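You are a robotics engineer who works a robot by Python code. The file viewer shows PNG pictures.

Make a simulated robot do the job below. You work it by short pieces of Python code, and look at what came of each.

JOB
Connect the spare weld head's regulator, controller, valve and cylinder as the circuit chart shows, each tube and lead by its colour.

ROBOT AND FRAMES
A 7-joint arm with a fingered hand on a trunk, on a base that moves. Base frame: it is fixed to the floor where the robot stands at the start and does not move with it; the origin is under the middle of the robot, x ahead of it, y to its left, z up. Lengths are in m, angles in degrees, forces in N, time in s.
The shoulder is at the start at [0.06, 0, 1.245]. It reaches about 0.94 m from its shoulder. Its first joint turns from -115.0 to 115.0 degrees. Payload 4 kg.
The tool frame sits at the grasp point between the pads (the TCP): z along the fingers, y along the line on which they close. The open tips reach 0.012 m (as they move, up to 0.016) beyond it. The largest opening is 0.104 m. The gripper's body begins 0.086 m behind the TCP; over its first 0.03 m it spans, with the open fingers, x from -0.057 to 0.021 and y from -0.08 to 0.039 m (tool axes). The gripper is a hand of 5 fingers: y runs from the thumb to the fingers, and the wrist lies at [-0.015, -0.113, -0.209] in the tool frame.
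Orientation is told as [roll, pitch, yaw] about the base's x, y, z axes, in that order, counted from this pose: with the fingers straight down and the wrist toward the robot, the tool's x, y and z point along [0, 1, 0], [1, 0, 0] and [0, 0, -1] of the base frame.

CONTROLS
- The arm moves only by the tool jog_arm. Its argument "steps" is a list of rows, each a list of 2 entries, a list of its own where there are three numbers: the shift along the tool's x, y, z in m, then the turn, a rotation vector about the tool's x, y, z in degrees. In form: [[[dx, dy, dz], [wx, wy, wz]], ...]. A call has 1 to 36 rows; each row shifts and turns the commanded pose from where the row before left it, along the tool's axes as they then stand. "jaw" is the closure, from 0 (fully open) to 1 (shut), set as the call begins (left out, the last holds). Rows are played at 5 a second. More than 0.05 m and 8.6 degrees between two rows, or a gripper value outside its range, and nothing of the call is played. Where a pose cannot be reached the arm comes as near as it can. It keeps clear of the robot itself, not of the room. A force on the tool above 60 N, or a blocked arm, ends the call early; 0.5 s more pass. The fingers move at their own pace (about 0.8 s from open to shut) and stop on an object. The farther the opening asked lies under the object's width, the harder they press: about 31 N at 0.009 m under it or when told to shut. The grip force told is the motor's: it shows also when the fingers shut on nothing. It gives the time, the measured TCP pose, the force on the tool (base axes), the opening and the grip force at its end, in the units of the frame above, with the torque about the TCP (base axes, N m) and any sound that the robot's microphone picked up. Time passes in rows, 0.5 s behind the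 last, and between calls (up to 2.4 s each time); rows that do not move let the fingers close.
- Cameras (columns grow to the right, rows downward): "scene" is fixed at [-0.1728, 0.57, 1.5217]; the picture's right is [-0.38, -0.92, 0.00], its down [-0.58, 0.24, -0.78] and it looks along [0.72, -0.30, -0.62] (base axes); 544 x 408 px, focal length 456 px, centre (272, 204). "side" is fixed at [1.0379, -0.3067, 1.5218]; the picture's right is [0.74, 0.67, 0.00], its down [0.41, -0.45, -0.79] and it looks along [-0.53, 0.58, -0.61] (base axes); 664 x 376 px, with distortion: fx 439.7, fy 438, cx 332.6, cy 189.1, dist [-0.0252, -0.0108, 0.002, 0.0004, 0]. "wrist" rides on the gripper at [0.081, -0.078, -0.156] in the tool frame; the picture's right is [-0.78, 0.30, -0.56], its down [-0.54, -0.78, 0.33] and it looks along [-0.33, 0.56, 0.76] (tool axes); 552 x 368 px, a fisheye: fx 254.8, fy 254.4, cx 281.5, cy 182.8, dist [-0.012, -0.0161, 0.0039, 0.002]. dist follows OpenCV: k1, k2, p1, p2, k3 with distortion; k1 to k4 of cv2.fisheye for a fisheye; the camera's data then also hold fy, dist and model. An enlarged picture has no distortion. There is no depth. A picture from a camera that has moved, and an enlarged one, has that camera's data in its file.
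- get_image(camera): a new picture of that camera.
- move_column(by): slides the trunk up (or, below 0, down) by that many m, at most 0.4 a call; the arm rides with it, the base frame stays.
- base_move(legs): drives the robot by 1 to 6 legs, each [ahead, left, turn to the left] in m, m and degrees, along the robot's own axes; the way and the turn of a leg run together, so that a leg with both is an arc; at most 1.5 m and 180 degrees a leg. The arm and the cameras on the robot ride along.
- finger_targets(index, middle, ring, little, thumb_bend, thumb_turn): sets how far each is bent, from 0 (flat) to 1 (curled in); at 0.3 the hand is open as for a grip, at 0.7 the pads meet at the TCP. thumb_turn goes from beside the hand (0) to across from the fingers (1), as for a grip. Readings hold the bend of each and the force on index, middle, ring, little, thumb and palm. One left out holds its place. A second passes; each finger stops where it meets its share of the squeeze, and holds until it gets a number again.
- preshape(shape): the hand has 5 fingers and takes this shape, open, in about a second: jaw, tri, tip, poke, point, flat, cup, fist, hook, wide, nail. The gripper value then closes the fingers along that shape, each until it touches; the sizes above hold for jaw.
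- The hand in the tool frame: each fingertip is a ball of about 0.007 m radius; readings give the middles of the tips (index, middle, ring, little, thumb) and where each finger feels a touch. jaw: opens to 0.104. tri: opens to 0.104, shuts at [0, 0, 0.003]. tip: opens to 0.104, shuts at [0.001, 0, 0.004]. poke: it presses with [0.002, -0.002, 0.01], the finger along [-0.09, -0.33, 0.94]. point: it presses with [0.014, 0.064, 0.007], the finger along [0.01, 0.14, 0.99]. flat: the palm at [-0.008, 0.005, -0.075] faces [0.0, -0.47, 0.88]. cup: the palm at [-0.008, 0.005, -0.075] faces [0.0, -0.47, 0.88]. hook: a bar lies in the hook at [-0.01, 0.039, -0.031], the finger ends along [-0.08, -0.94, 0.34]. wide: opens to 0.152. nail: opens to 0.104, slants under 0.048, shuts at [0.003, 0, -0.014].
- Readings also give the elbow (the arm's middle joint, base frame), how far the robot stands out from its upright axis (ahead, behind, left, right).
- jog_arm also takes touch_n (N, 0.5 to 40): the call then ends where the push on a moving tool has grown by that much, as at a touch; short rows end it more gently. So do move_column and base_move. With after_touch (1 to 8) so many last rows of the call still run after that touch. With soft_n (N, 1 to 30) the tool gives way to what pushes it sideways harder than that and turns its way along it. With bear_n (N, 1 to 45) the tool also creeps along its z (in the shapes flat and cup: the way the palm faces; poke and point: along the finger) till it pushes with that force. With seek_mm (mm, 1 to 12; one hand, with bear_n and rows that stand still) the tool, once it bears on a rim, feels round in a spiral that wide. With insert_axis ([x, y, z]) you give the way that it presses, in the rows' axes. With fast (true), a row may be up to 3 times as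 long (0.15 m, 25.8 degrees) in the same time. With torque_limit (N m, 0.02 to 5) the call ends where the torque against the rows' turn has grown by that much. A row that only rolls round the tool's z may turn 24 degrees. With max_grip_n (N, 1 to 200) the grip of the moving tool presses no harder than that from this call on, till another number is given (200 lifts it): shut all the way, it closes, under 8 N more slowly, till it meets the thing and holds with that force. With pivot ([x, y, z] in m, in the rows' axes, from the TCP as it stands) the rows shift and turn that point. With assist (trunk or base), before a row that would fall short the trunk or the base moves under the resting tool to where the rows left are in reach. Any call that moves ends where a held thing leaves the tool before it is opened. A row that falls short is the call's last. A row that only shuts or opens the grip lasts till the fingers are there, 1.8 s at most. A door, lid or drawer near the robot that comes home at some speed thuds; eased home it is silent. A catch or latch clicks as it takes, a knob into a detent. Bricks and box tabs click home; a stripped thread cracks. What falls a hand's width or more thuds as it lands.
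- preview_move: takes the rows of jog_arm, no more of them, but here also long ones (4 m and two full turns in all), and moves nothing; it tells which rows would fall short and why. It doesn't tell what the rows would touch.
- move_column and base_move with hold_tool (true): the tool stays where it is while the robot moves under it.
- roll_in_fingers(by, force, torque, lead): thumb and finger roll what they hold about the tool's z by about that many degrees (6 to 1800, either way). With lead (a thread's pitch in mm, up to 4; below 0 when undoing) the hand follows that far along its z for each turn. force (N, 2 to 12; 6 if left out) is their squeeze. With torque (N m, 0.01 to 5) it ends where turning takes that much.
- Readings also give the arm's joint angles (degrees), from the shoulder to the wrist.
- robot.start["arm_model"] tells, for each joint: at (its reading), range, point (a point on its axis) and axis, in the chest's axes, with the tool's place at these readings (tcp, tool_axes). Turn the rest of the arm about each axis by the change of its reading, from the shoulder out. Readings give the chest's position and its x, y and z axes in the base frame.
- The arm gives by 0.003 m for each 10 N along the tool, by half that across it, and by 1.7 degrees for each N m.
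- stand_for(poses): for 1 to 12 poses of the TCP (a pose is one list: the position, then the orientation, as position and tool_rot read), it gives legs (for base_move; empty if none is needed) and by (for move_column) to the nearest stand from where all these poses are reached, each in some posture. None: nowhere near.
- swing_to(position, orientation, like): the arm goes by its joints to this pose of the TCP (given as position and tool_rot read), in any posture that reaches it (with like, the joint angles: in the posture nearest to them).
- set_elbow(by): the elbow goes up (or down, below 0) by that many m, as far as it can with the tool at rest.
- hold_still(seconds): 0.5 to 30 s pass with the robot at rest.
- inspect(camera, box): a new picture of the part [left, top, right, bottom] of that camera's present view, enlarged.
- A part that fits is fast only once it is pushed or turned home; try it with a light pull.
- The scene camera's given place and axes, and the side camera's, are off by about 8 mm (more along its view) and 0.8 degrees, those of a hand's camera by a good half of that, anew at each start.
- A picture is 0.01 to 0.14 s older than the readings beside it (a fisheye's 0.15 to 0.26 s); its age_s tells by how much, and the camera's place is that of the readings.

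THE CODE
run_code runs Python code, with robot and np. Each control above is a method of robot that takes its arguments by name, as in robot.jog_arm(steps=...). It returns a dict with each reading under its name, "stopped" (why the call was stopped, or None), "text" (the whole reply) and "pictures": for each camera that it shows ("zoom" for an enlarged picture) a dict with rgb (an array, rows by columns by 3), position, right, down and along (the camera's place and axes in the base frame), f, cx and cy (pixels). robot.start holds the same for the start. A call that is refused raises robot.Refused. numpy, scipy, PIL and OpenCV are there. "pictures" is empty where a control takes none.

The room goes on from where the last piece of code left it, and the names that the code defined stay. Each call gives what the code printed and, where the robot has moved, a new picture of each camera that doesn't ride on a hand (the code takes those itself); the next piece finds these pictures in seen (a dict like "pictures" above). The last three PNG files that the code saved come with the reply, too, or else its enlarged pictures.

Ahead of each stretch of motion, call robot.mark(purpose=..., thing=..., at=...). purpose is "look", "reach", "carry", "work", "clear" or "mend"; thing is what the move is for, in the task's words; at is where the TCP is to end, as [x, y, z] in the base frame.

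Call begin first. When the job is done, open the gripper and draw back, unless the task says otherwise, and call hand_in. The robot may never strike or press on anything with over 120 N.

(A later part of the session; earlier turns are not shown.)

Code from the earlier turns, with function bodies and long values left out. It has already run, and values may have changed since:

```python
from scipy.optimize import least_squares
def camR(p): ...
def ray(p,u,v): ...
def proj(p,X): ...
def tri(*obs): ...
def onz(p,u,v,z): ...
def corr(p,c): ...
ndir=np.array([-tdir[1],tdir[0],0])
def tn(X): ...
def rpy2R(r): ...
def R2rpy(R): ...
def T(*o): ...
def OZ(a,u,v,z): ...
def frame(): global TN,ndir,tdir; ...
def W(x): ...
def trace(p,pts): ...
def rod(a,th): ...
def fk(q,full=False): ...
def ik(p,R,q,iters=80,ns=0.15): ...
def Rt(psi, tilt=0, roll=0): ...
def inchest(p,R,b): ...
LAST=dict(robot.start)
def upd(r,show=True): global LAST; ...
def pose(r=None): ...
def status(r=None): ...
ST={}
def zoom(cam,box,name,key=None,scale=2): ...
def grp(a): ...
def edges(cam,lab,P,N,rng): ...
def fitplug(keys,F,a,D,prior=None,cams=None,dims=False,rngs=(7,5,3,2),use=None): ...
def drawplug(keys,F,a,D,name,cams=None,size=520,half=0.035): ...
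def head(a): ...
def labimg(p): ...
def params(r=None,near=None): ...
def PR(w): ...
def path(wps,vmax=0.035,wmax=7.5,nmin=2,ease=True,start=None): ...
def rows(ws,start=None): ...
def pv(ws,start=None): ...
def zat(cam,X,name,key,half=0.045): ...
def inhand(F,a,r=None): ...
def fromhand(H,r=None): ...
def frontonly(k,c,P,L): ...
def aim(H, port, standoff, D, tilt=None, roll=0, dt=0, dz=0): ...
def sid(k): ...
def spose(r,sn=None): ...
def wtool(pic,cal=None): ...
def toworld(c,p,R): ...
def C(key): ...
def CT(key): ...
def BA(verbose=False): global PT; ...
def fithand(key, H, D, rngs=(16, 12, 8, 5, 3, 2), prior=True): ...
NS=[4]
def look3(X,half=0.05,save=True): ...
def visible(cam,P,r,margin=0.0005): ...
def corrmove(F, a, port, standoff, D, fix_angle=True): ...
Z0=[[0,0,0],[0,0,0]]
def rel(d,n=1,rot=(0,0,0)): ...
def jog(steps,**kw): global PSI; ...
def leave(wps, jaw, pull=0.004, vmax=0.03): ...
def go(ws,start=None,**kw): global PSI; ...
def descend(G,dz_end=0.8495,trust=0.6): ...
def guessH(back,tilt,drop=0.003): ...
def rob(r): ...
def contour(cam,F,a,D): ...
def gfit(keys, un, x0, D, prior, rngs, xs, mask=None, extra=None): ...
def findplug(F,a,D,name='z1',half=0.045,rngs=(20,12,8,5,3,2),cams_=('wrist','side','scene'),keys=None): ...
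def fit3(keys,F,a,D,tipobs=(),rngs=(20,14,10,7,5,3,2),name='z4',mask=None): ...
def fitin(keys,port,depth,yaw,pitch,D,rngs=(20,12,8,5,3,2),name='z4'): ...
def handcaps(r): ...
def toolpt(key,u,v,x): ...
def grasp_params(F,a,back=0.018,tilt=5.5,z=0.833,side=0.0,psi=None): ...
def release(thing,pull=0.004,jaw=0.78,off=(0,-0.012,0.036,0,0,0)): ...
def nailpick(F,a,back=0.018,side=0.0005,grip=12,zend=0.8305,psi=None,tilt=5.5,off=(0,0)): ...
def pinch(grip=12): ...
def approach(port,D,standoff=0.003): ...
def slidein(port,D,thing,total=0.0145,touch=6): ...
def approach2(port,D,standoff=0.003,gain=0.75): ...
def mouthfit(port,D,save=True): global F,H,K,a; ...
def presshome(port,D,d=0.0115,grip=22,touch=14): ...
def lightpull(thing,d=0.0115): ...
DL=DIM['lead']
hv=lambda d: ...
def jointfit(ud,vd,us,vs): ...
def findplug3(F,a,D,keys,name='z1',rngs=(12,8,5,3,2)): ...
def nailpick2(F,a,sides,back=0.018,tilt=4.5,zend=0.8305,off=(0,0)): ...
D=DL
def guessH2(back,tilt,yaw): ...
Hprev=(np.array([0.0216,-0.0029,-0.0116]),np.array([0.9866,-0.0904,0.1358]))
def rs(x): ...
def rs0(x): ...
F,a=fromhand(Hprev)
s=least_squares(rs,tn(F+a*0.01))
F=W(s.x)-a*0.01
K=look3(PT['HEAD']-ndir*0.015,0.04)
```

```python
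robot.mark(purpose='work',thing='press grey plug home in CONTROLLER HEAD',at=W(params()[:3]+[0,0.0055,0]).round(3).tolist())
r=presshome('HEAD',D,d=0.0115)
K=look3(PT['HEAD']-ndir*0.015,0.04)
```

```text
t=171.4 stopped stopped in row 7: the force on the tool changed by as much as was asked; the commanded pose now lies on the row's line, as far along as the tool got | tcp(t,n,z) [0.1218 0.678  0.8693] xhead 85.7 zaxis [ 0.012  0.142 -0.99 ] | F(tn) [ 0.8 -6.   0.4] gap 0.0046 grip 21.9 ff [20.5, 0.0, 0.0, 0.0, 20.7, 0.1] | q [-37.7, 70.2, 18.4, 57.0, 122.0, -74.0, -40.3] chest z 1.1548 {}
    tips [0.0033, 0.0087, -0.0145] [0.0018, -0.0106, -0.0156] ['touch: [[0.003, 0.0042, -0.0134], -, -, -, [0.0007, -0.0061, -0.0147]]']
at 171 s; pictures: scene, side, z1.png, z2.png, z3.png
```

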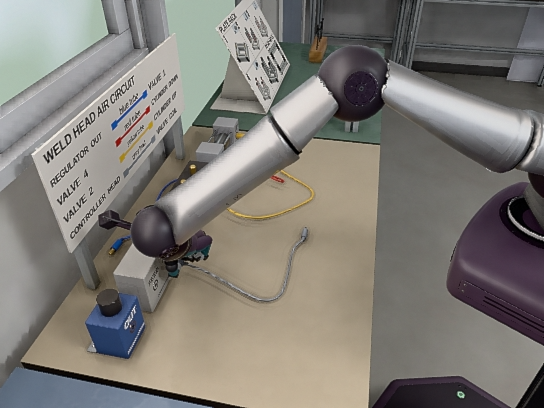

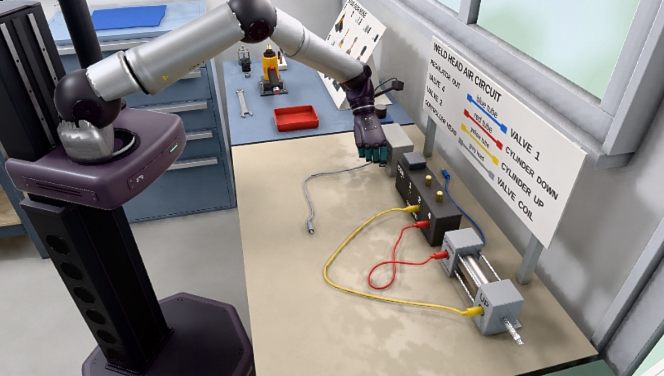

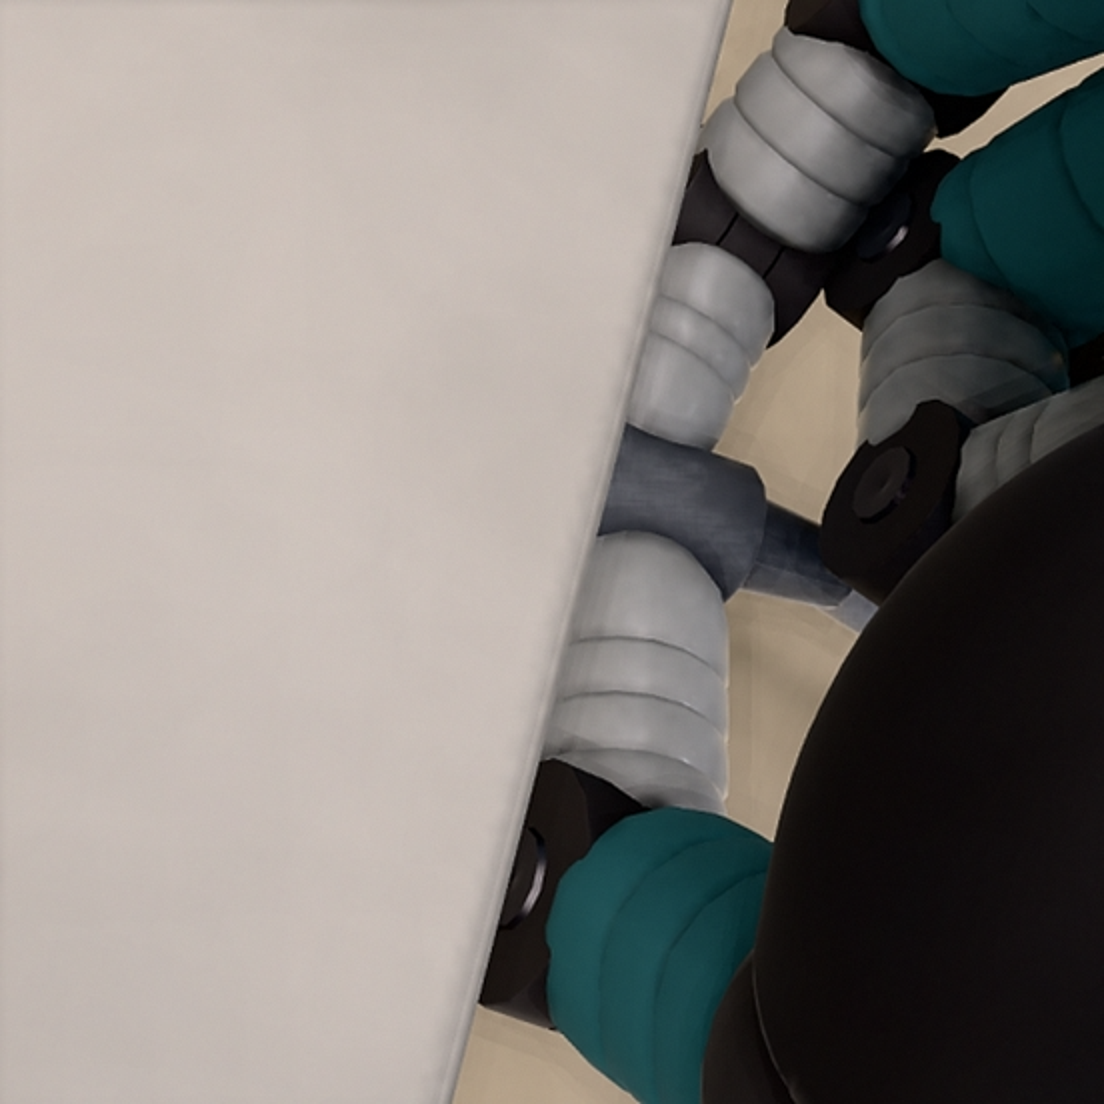

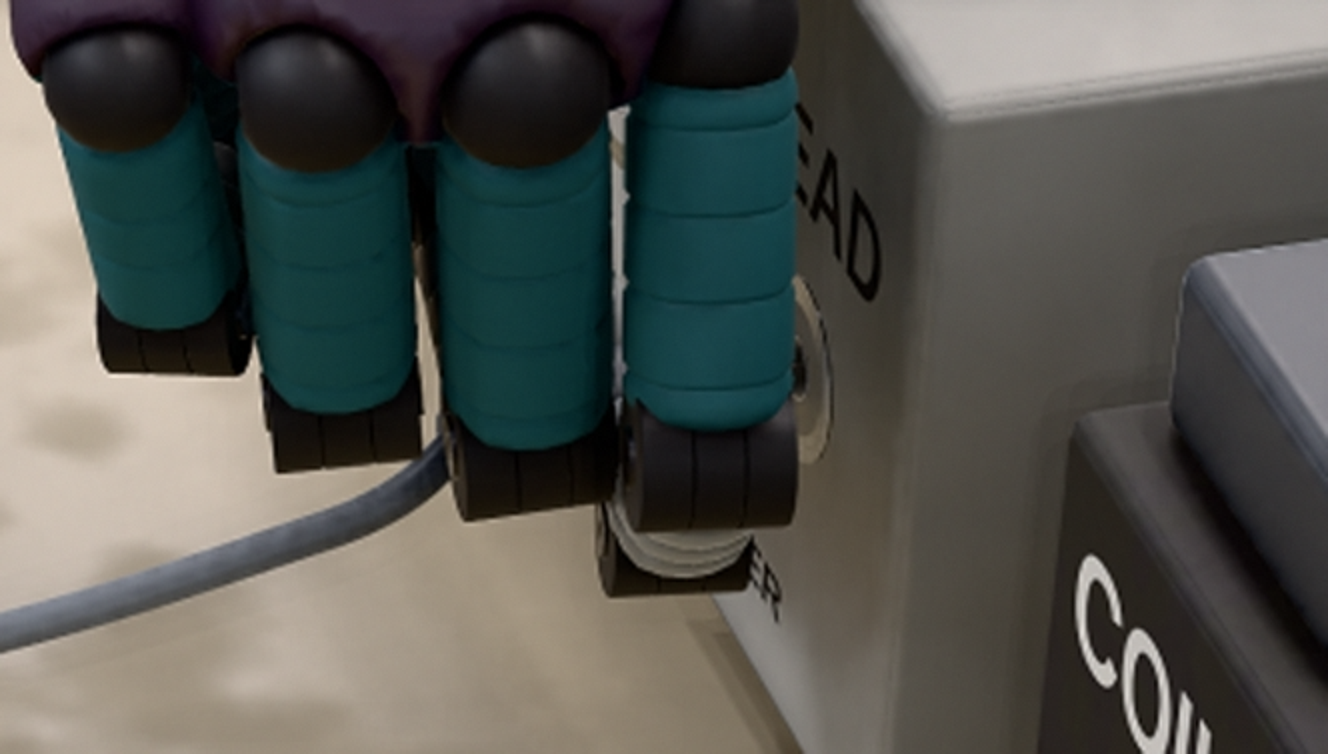

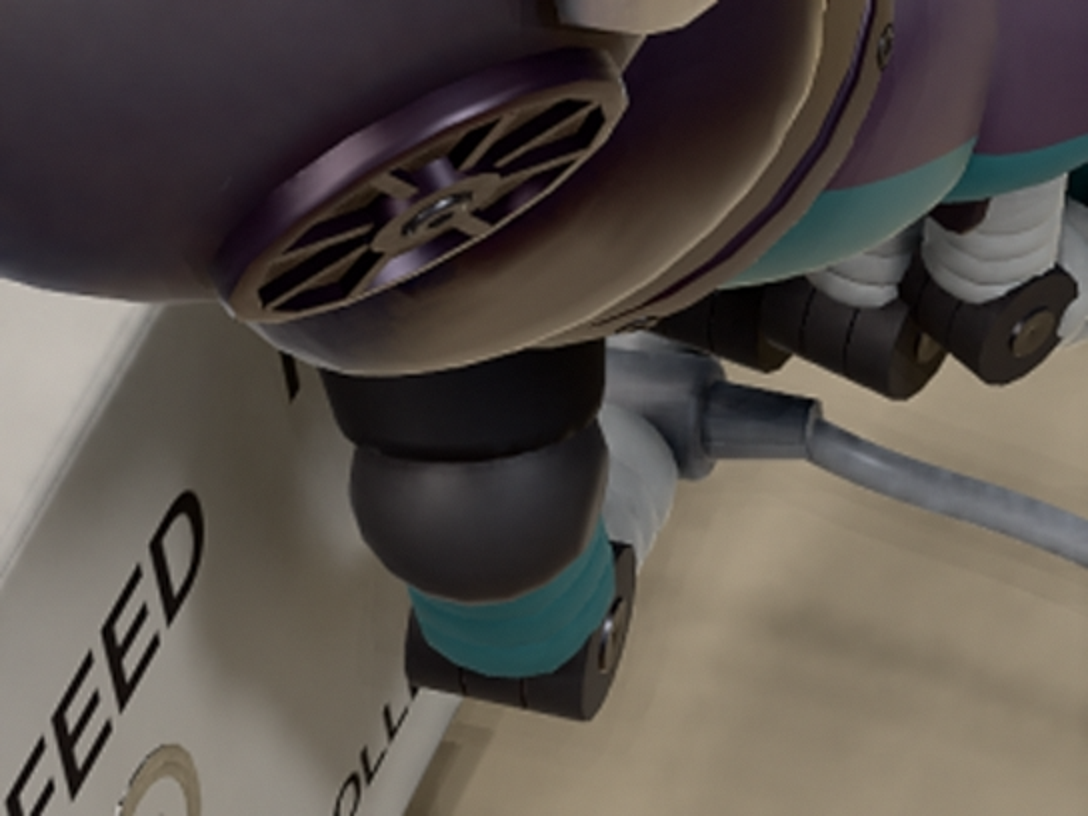

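```python
x,F2,a2=fitin(K,'HEAD',0.0052,6,0,D,rngs=(10,7,5,3,2),name='z4')
K0=[k.replace(str(NS[0]),str(NS[0]-1)) for k in K]
x0,F0,a0=fitin(K0,'HEAD',0.0045,1,0,D,rngs=(10,7,5,3,2),name='z3')
for k,uv in ((K[2],(812,430)),(K0[2],(820,452))):
    o,d=ray(C(k),uv[0]/2,uv[1]/2); o,d=tn(o),tn(d)
    print([ (o+d*(z-o[2])/d[2]).round(4) for z in (0.884,0.8852,0.8865)])
```

```text
depth 7.3 mm yaw 11.6 pitch 7.7 tail [0.1255 0.6628 0.8796] pose off [-0.  0. -0.] [1, 0, 8]
depth 3.4 mm yaw 1.5 pitch 1.1 tail [0.1184 0.6577 0.8842] pose off [0.1 0.  0. ] [6, 0, 8]
[array([0.1215, 0.6605, 0.884 ]), array([0.1204, 0.66  , 0.8852]), array([0.1192, 0.6594, 0.8865])]
[array([0.1189, 0.6588, 0.884 ]), array([0.1178, 0.6582, 0.8852]), array([0.1166, 0.6576, 0.8865])]
at 171 s; pictures: z4.png, z3.png
```

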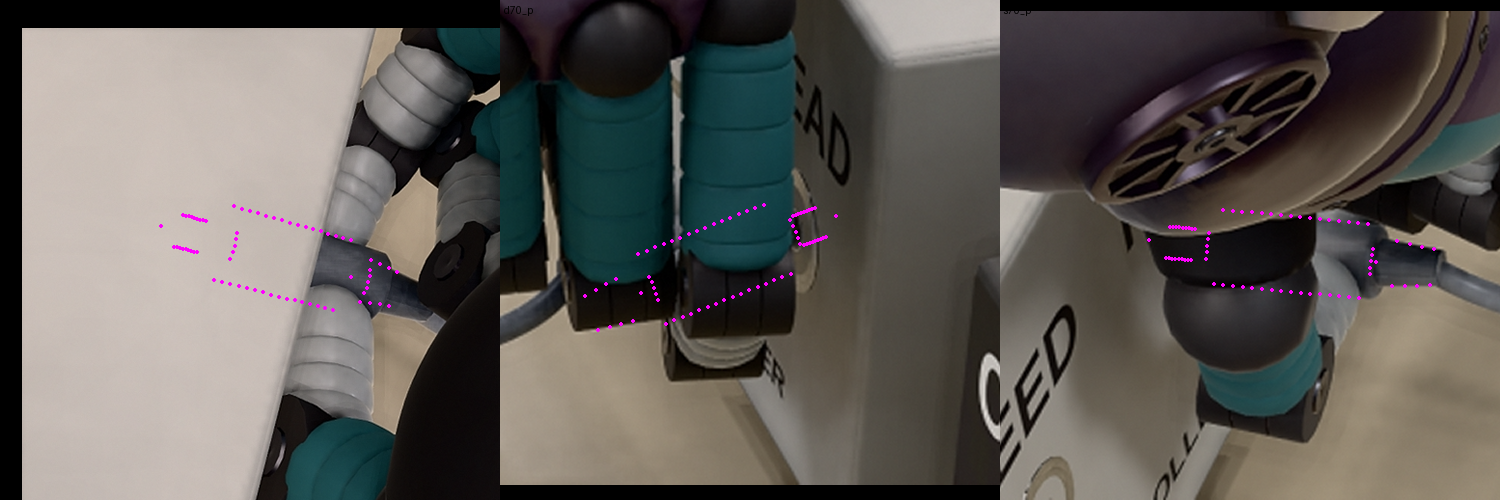

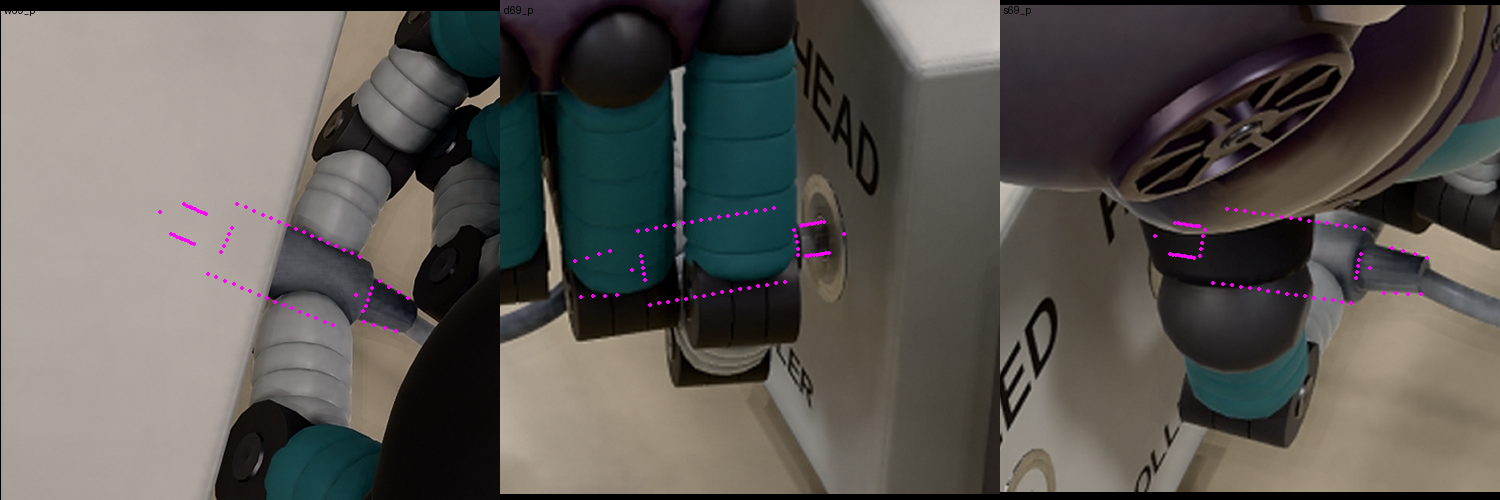

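```python
r=jog(rel([-0.0028,0.001,0.0002],2)+rel([-0.0017,0.0085,0.0006],6),touch_n=14)
K=look3(PT['HEAD']-ndir*0.015,0.04)
```

```text
t=173.6 stopped None | tcp(t,n,z) [0.1186 0.6853 0.8702] xhead 85.6 zaxis [ 0.014  0.14  -0.99 ] | F(tn) [  4.5 -16.1  -2. ] gap 0.0053 grip 22.4 ff [22.2, 0.0, 0.1, 0.0, 16.7, 0.1] | q [-38.2, 71.7, 18.7, 53.8, 122.2, -75.5, -41.4] chest z 1.1548 {'heard': 'snap'}
    tips [0.003, 0.009, -0.0143] [-0.0002, -0.0117, -0.0161] ['touch: [[0.0038, 0.0063, -0.0144], -, -, -, [-0.0002, -0.0059, -0.0166]]', 'heard: snap']
at 174 s; pictures: scene, side, z1.png, z2.png, z3.png
```

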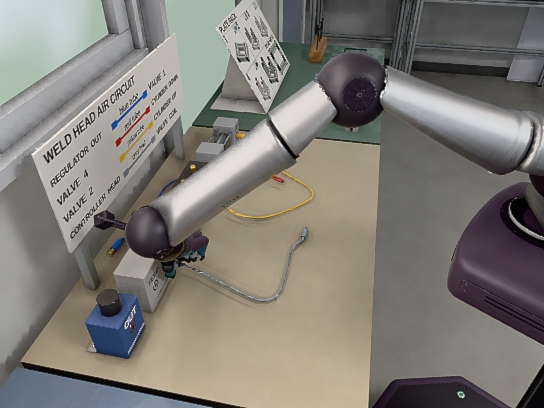

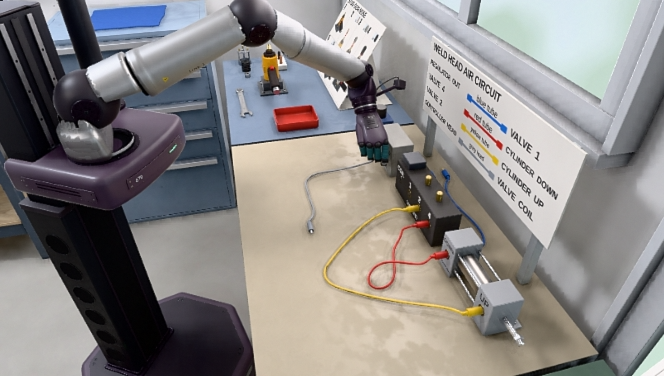

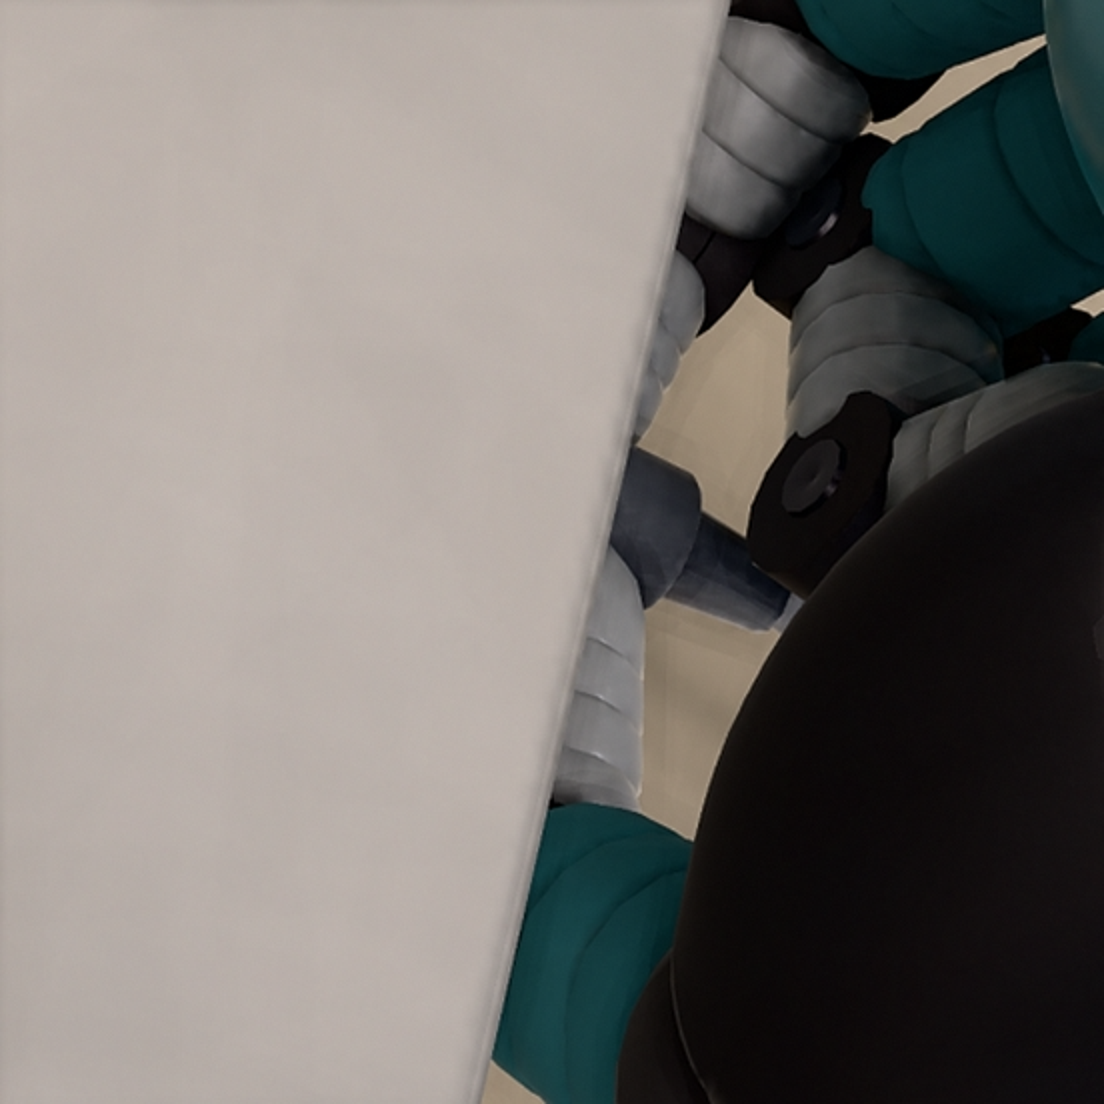

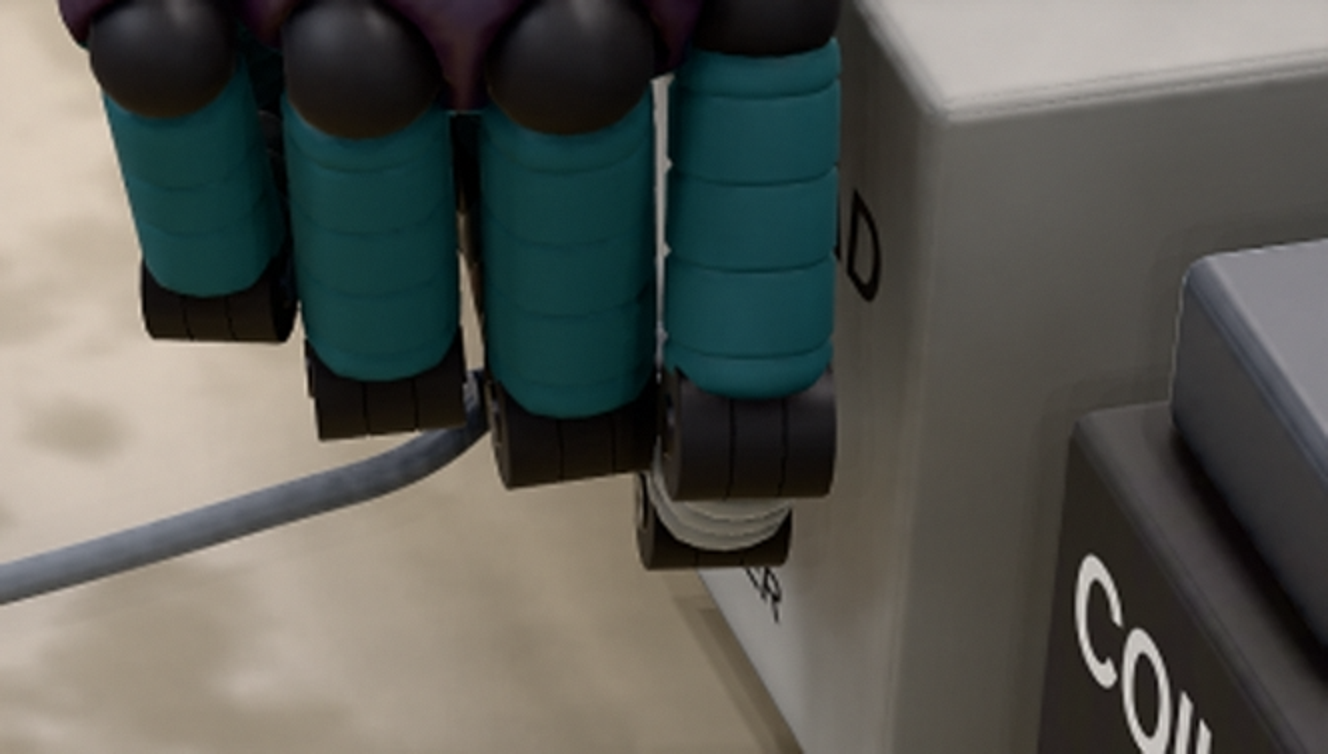

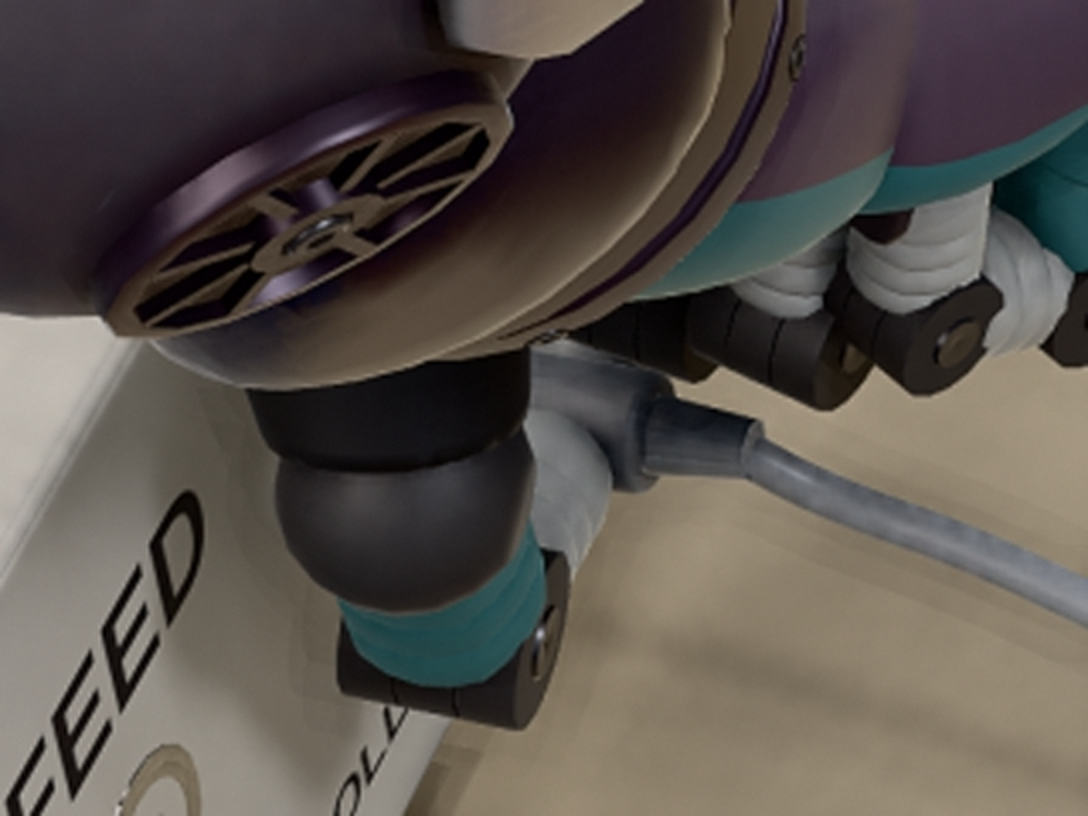

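```python
def tailpos(key,u,v,z=0.8852):
    o,d=ray(C(key),u/2,v/2); o,d=tn(o),tn(d); return (o+d*(z-o[2])/d[2]).round(4)
print(tailpos(K[2],757,448))
robot.mark(purpose='work',thing='light pull on grey plug in CONTROLLER HEAD',at=W(params()[:3]+[0,-0.005,0]).round(3).tolist())
r=jog(rel([0.004,-0.014,-0.001],5)+[Z0]*2,jaw=1.0,max_grip_n=14); print('pull',tn(r['mean force']))
zat('scene',PT['HEAD']-ndir*0.015,'z3','sh',0.04)
cs=corr(robot.get_image(camera='scene')['pictures']['scene'],'s'); cd=corr(robot.get_image(camera='side')['pictures']['side'],'d')
g1=onz(cd,312,232,0.846); print(tn(g1))
zat('side',g1,'z1','dga',0.05); zat('scene',g1,'z2','sga',0.05)
```

```text
[0.1171 0.6643 0.8852]
t=175.2 stopped None | tcp(t,n,z) [0.1185 0.6782 0.8719] xhead 85.8 zaxis [ 0.009  0.144 -0.99 ] | F(tn) [-0.5  7.6 -1.2] gap 0.0038 grip 13.7 ff [12.4, 0.1, 0.1, 0.0, 11.8, 0.0] | q [-37.6, 69.7, 18.8, 57.6, 121.7, -74.0, -40.0] chest z 1.1562 {}
    tips [0.007, 0.0078, -0.0126] [0.0035, -0.0119, -0.0153] ['mean force: [4.61, 6.47, -0.77]', 'touch: [[0.0059, 0.004, -0.0129], -, -, -, [0.0027, -0.0071, -0.0153]]']
pull [ 0.1311  7.9433 -0.77  ]
[0.313  0.4579 0.846 ]
at 175 s; pictures: scene, side, z3.png, z1.png, z2.png
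```

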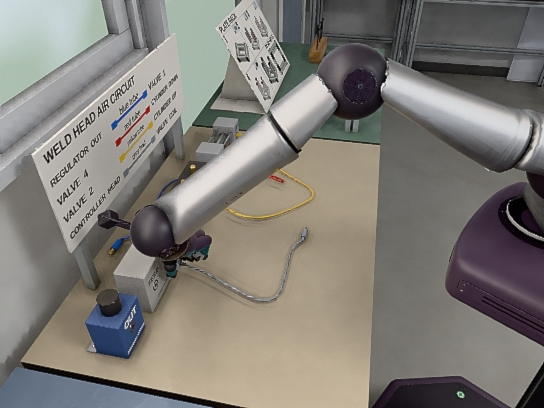

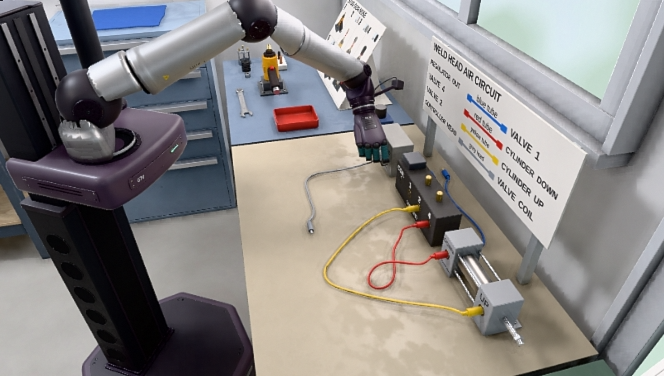

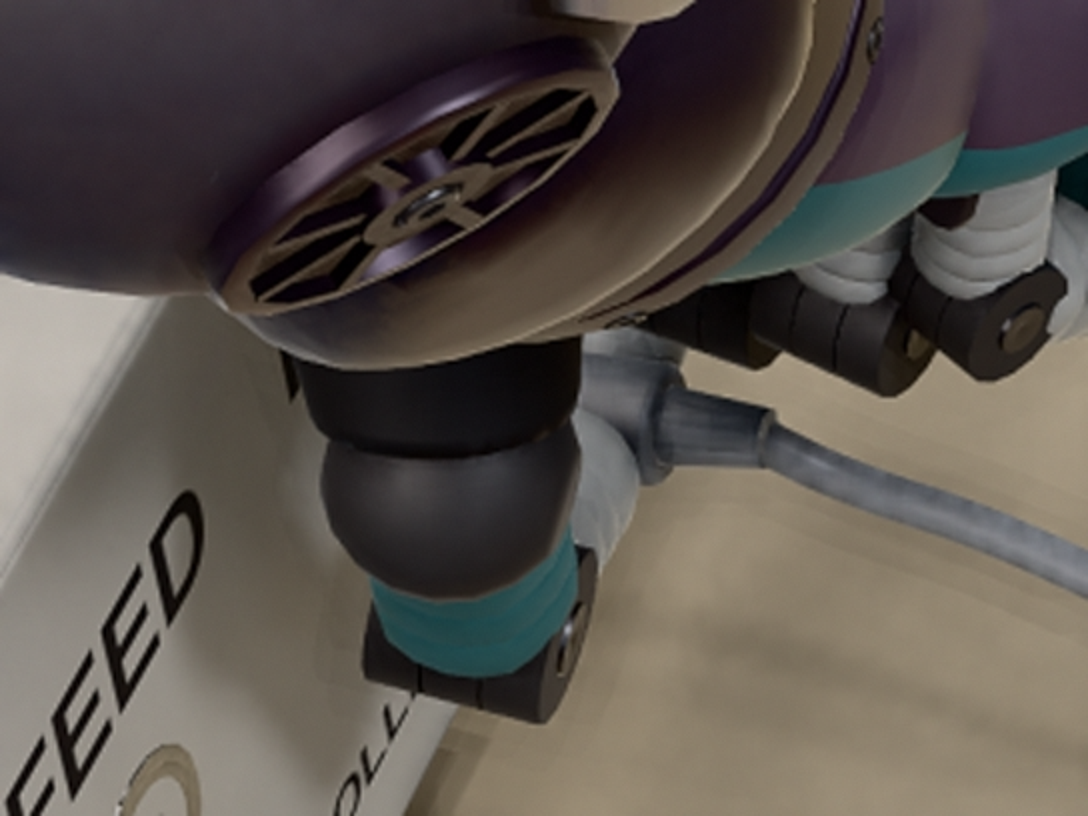

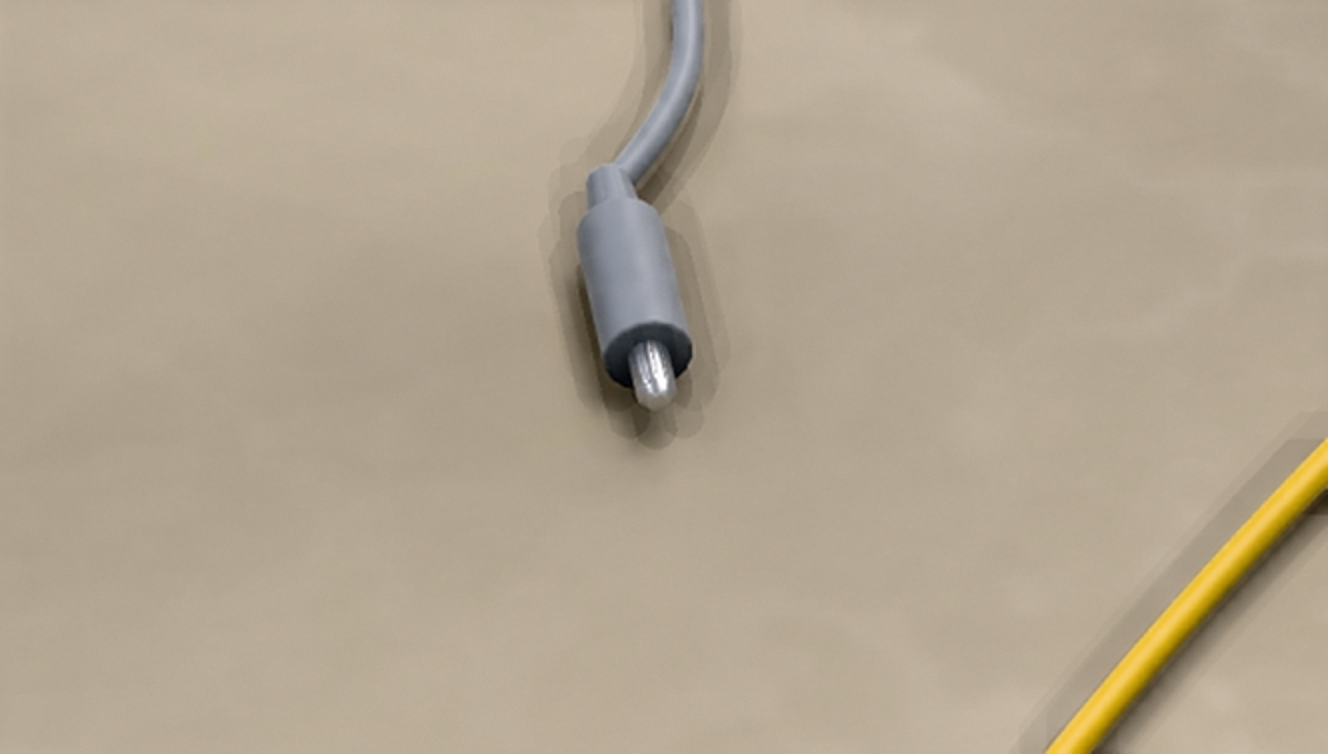

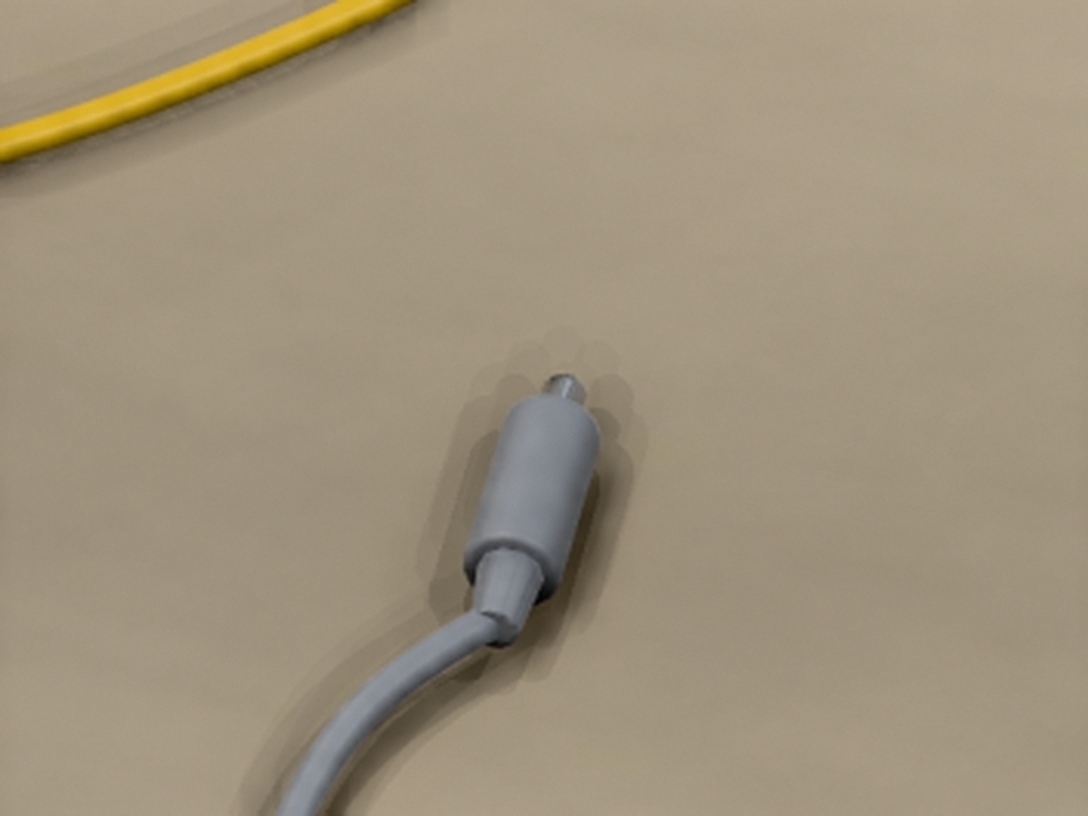

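```python
print(tailpos('sh',768,438))
t1=onz(C('dga'),655/2,398/2,0.846); t2=onz(C('dga'),607/2,175/2,0.846); aa=(t1-t2)/np.linalg.norm(t1-t2); print(tn(t1),head(aa))
FgA,agA=findplug3(t1-aa*0.009,aa,D,['dga','sga'],'z1')
agh=agA*[1,1,0]; agh/=np.linalg.norm(agh)
wg=grasp_params(FgA,agh,side=-0.0008,tilt=5.5,psi=head(agh)[0]); hover=wg.copy(); hover[2]=0.866; print(wg)
w=params(); w1=w+[0,-0.012,0.036,0,0,0]
wsr=path([[0.16,0.61,0.925,65,7,0],[0.265,0.485,0.90,8,5.5,0],hover],start=w1)
allw=np.r_[[w1],wsr,[wg]]
r=robot.preview_move(steps=rows(allw)); print(len(wsr),r['text'])
```

```text
[0.1185 0.6637 0.8852]
[0.3168 0.456  0.846 ] (-3.0, 0.0)
plug F [0.3088 0.4567 0.846 ] (-2.5, 0.5) pose off [0. 0. 0.] [61, 54]
[ 0.2894  0.4567  0.833  -2.5     5.5     0.    ]
14 every row is in reach
fingertips at the last pose, as now bent (base frame): [[0.497, 0.2, 0.846], [0.488, 0.22, 0.89], [0.475, 0.232, 0.895], [0.466, 0.241, 0.899], [0.506, 0.219, 0.847]]
at 175 s; pictures: scene, side, z1.png
```

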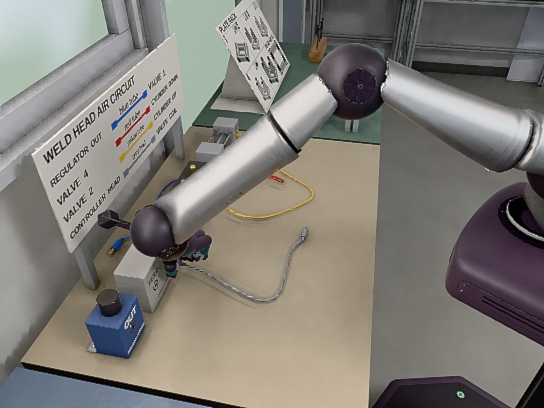

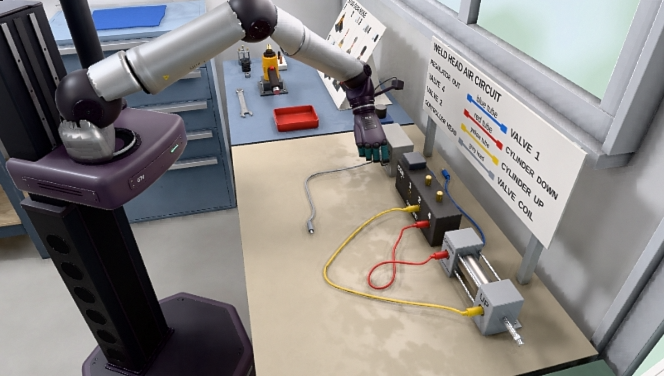

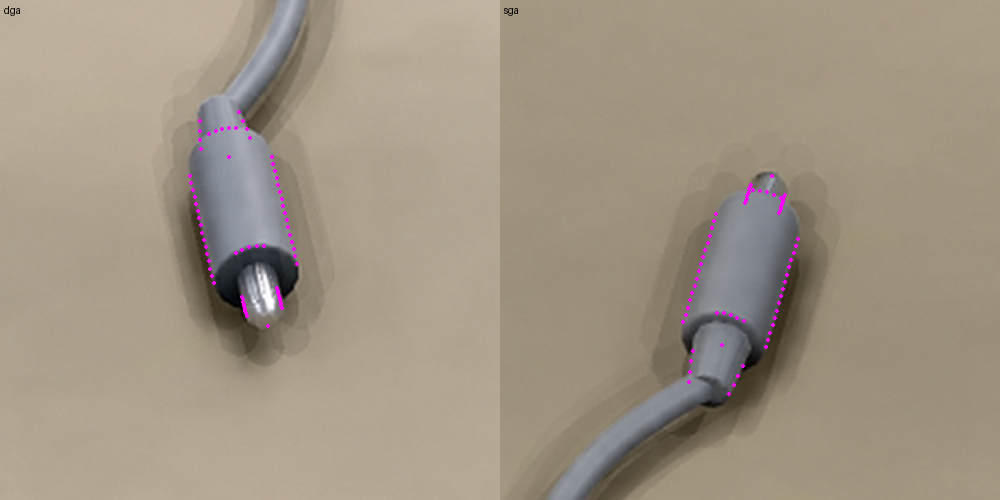

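```python
release('grey plug in CONTROLLER HEAD',pull=0.004,jaw=0.79)
robot.mark(purpose='reach',thing='grey lead, second plug',at=W(wg[:3]).round(3).tolist())
ws=path([[0.16,0.61,0.925,65,7,0],[0.265,0.485,0.90,8,5.5,0],hover])
go(ws)
K=look3(FgA-agA*0.008,0.045,save=False)
FgA,agA=findplug3(FgA,agA,DL,K,'z1')
zat('scene',PT['HEAD']-ndir*0.015,'z2',None,0.05); zat('side',PT['HEAD']-ndir*0.015,'z3',None,0.05)
```

```text
t=176.8 stopped None | tcp(t,n,z) [0.1182 0.6679 0.906 ] xhead 85.8 zaxis [ 0.012  0.142 -0.99 ] | F(tn) [ 0.3  0.1 -0.6] gap 0.0222 grip 0.0 ff [0.1, 0.0, 0.1, 0.1, 0.0, 0.0] | q [-36.8, 64.8, 20.0, 61.5, 122.2, -75.7, -40.2] chest z 1.1552 {}
    err mm/deg [-0.3  1.7 -1.9  0.  -0.1 -0.2] tips [0.0019, 0.0174, -0.0138] [0.003, -0.0196, -0.0145] 
t=180.1 stopped None | tcp(t,n,z) [0.2916 0.4577 0.8668] xhead -2.7 zaxis [ 0.094 -0.004 -0.996] | F(tn) [ 0.5 -0.6  0.1] gap 0.0222 grip 0.0 ff [0.0, 0.0, 0.0, 0.0, 0.1, 0.0] | q [-0.4, 62.8, 31.7, 82.0, 147.1, -83.4, 17.1] chest z 1.155 {}
    err mm/deg [ 2.1  0.9  0.8 -0.2 -0.1  0. ] tips [0.0019, 0.0174, -0.0138] [0.003, -0.0196, -0.0145] 
plug F [0.3072 0.4568 0.8462] (-0.3, -13.8) pose off [ 0.   0.2 -0.2] [25, 55, 30]
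at 180 s; pictures: scene, side, z1.png, z2.png, z3.png
```

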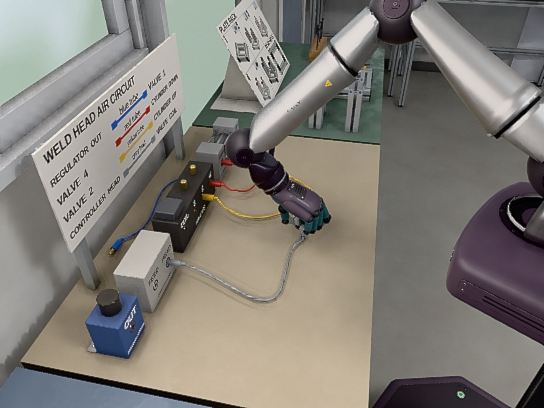

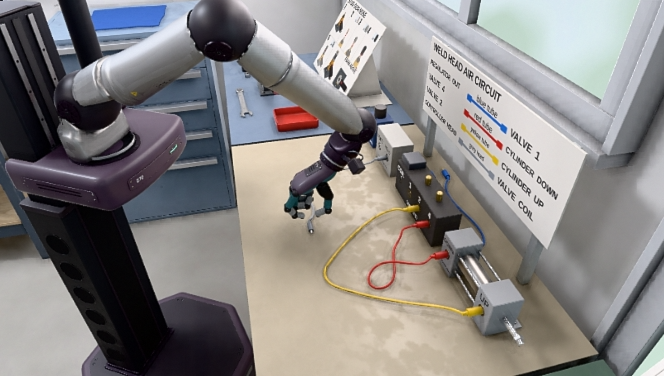

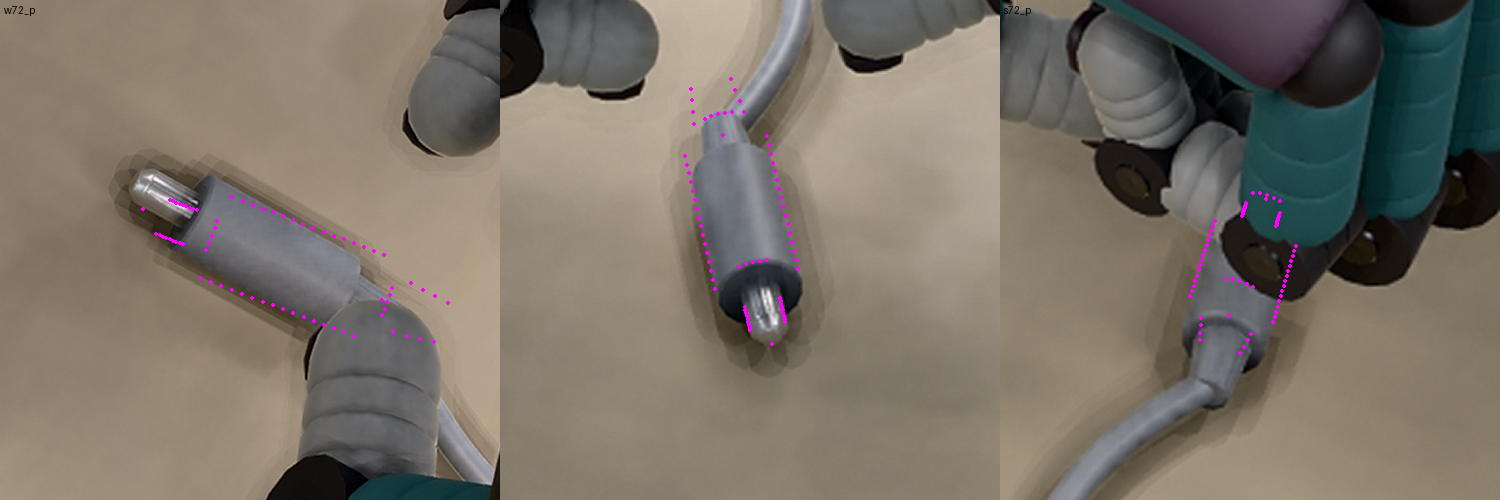

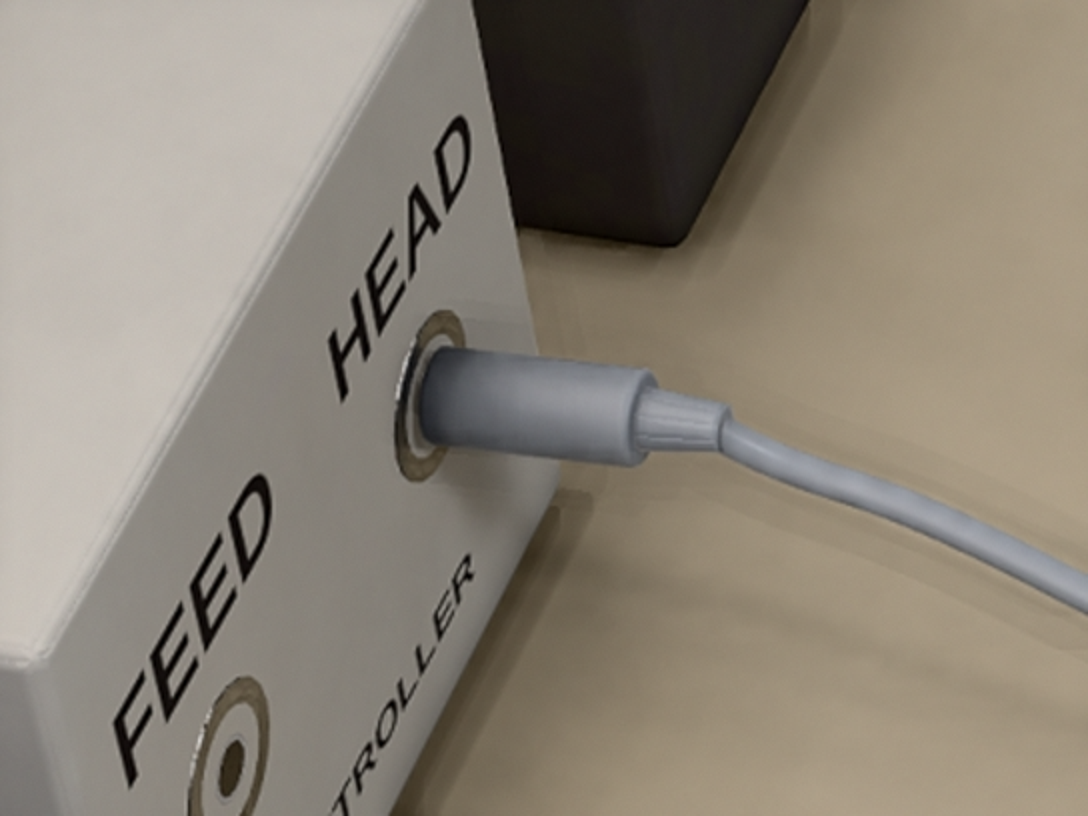

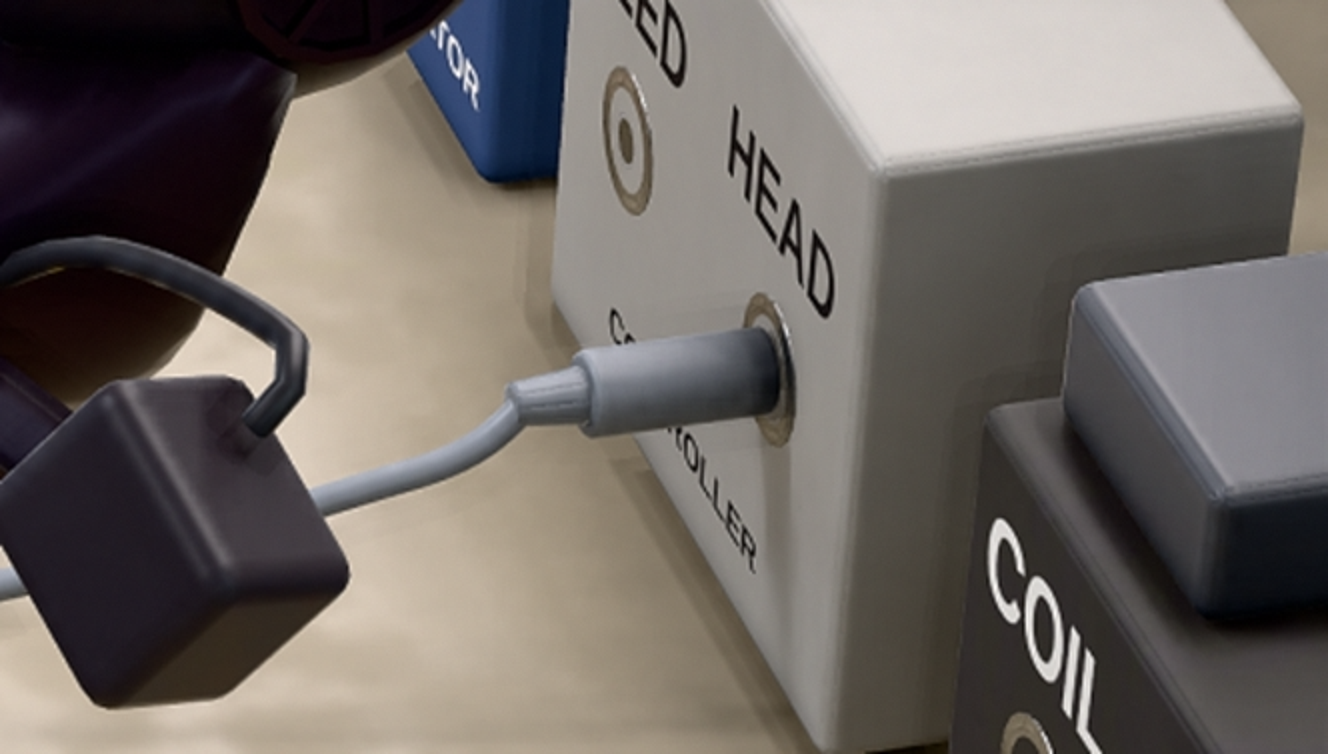

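```python
FgA,agA=findplug(W([0.3088,0.4567,0.846]),hv(-2.5),DL,name='z1',keys=[K[0],'dga','sga'],rngs=(20,14,10,7,5,3,2))
```

```text
plug F [0.3089 0.4566 0.8459] (-2.9, 0.0) pose off [-2.1  2.2  0.5] [51, 61, 42]
at 180 s; pictures: z1.png
```

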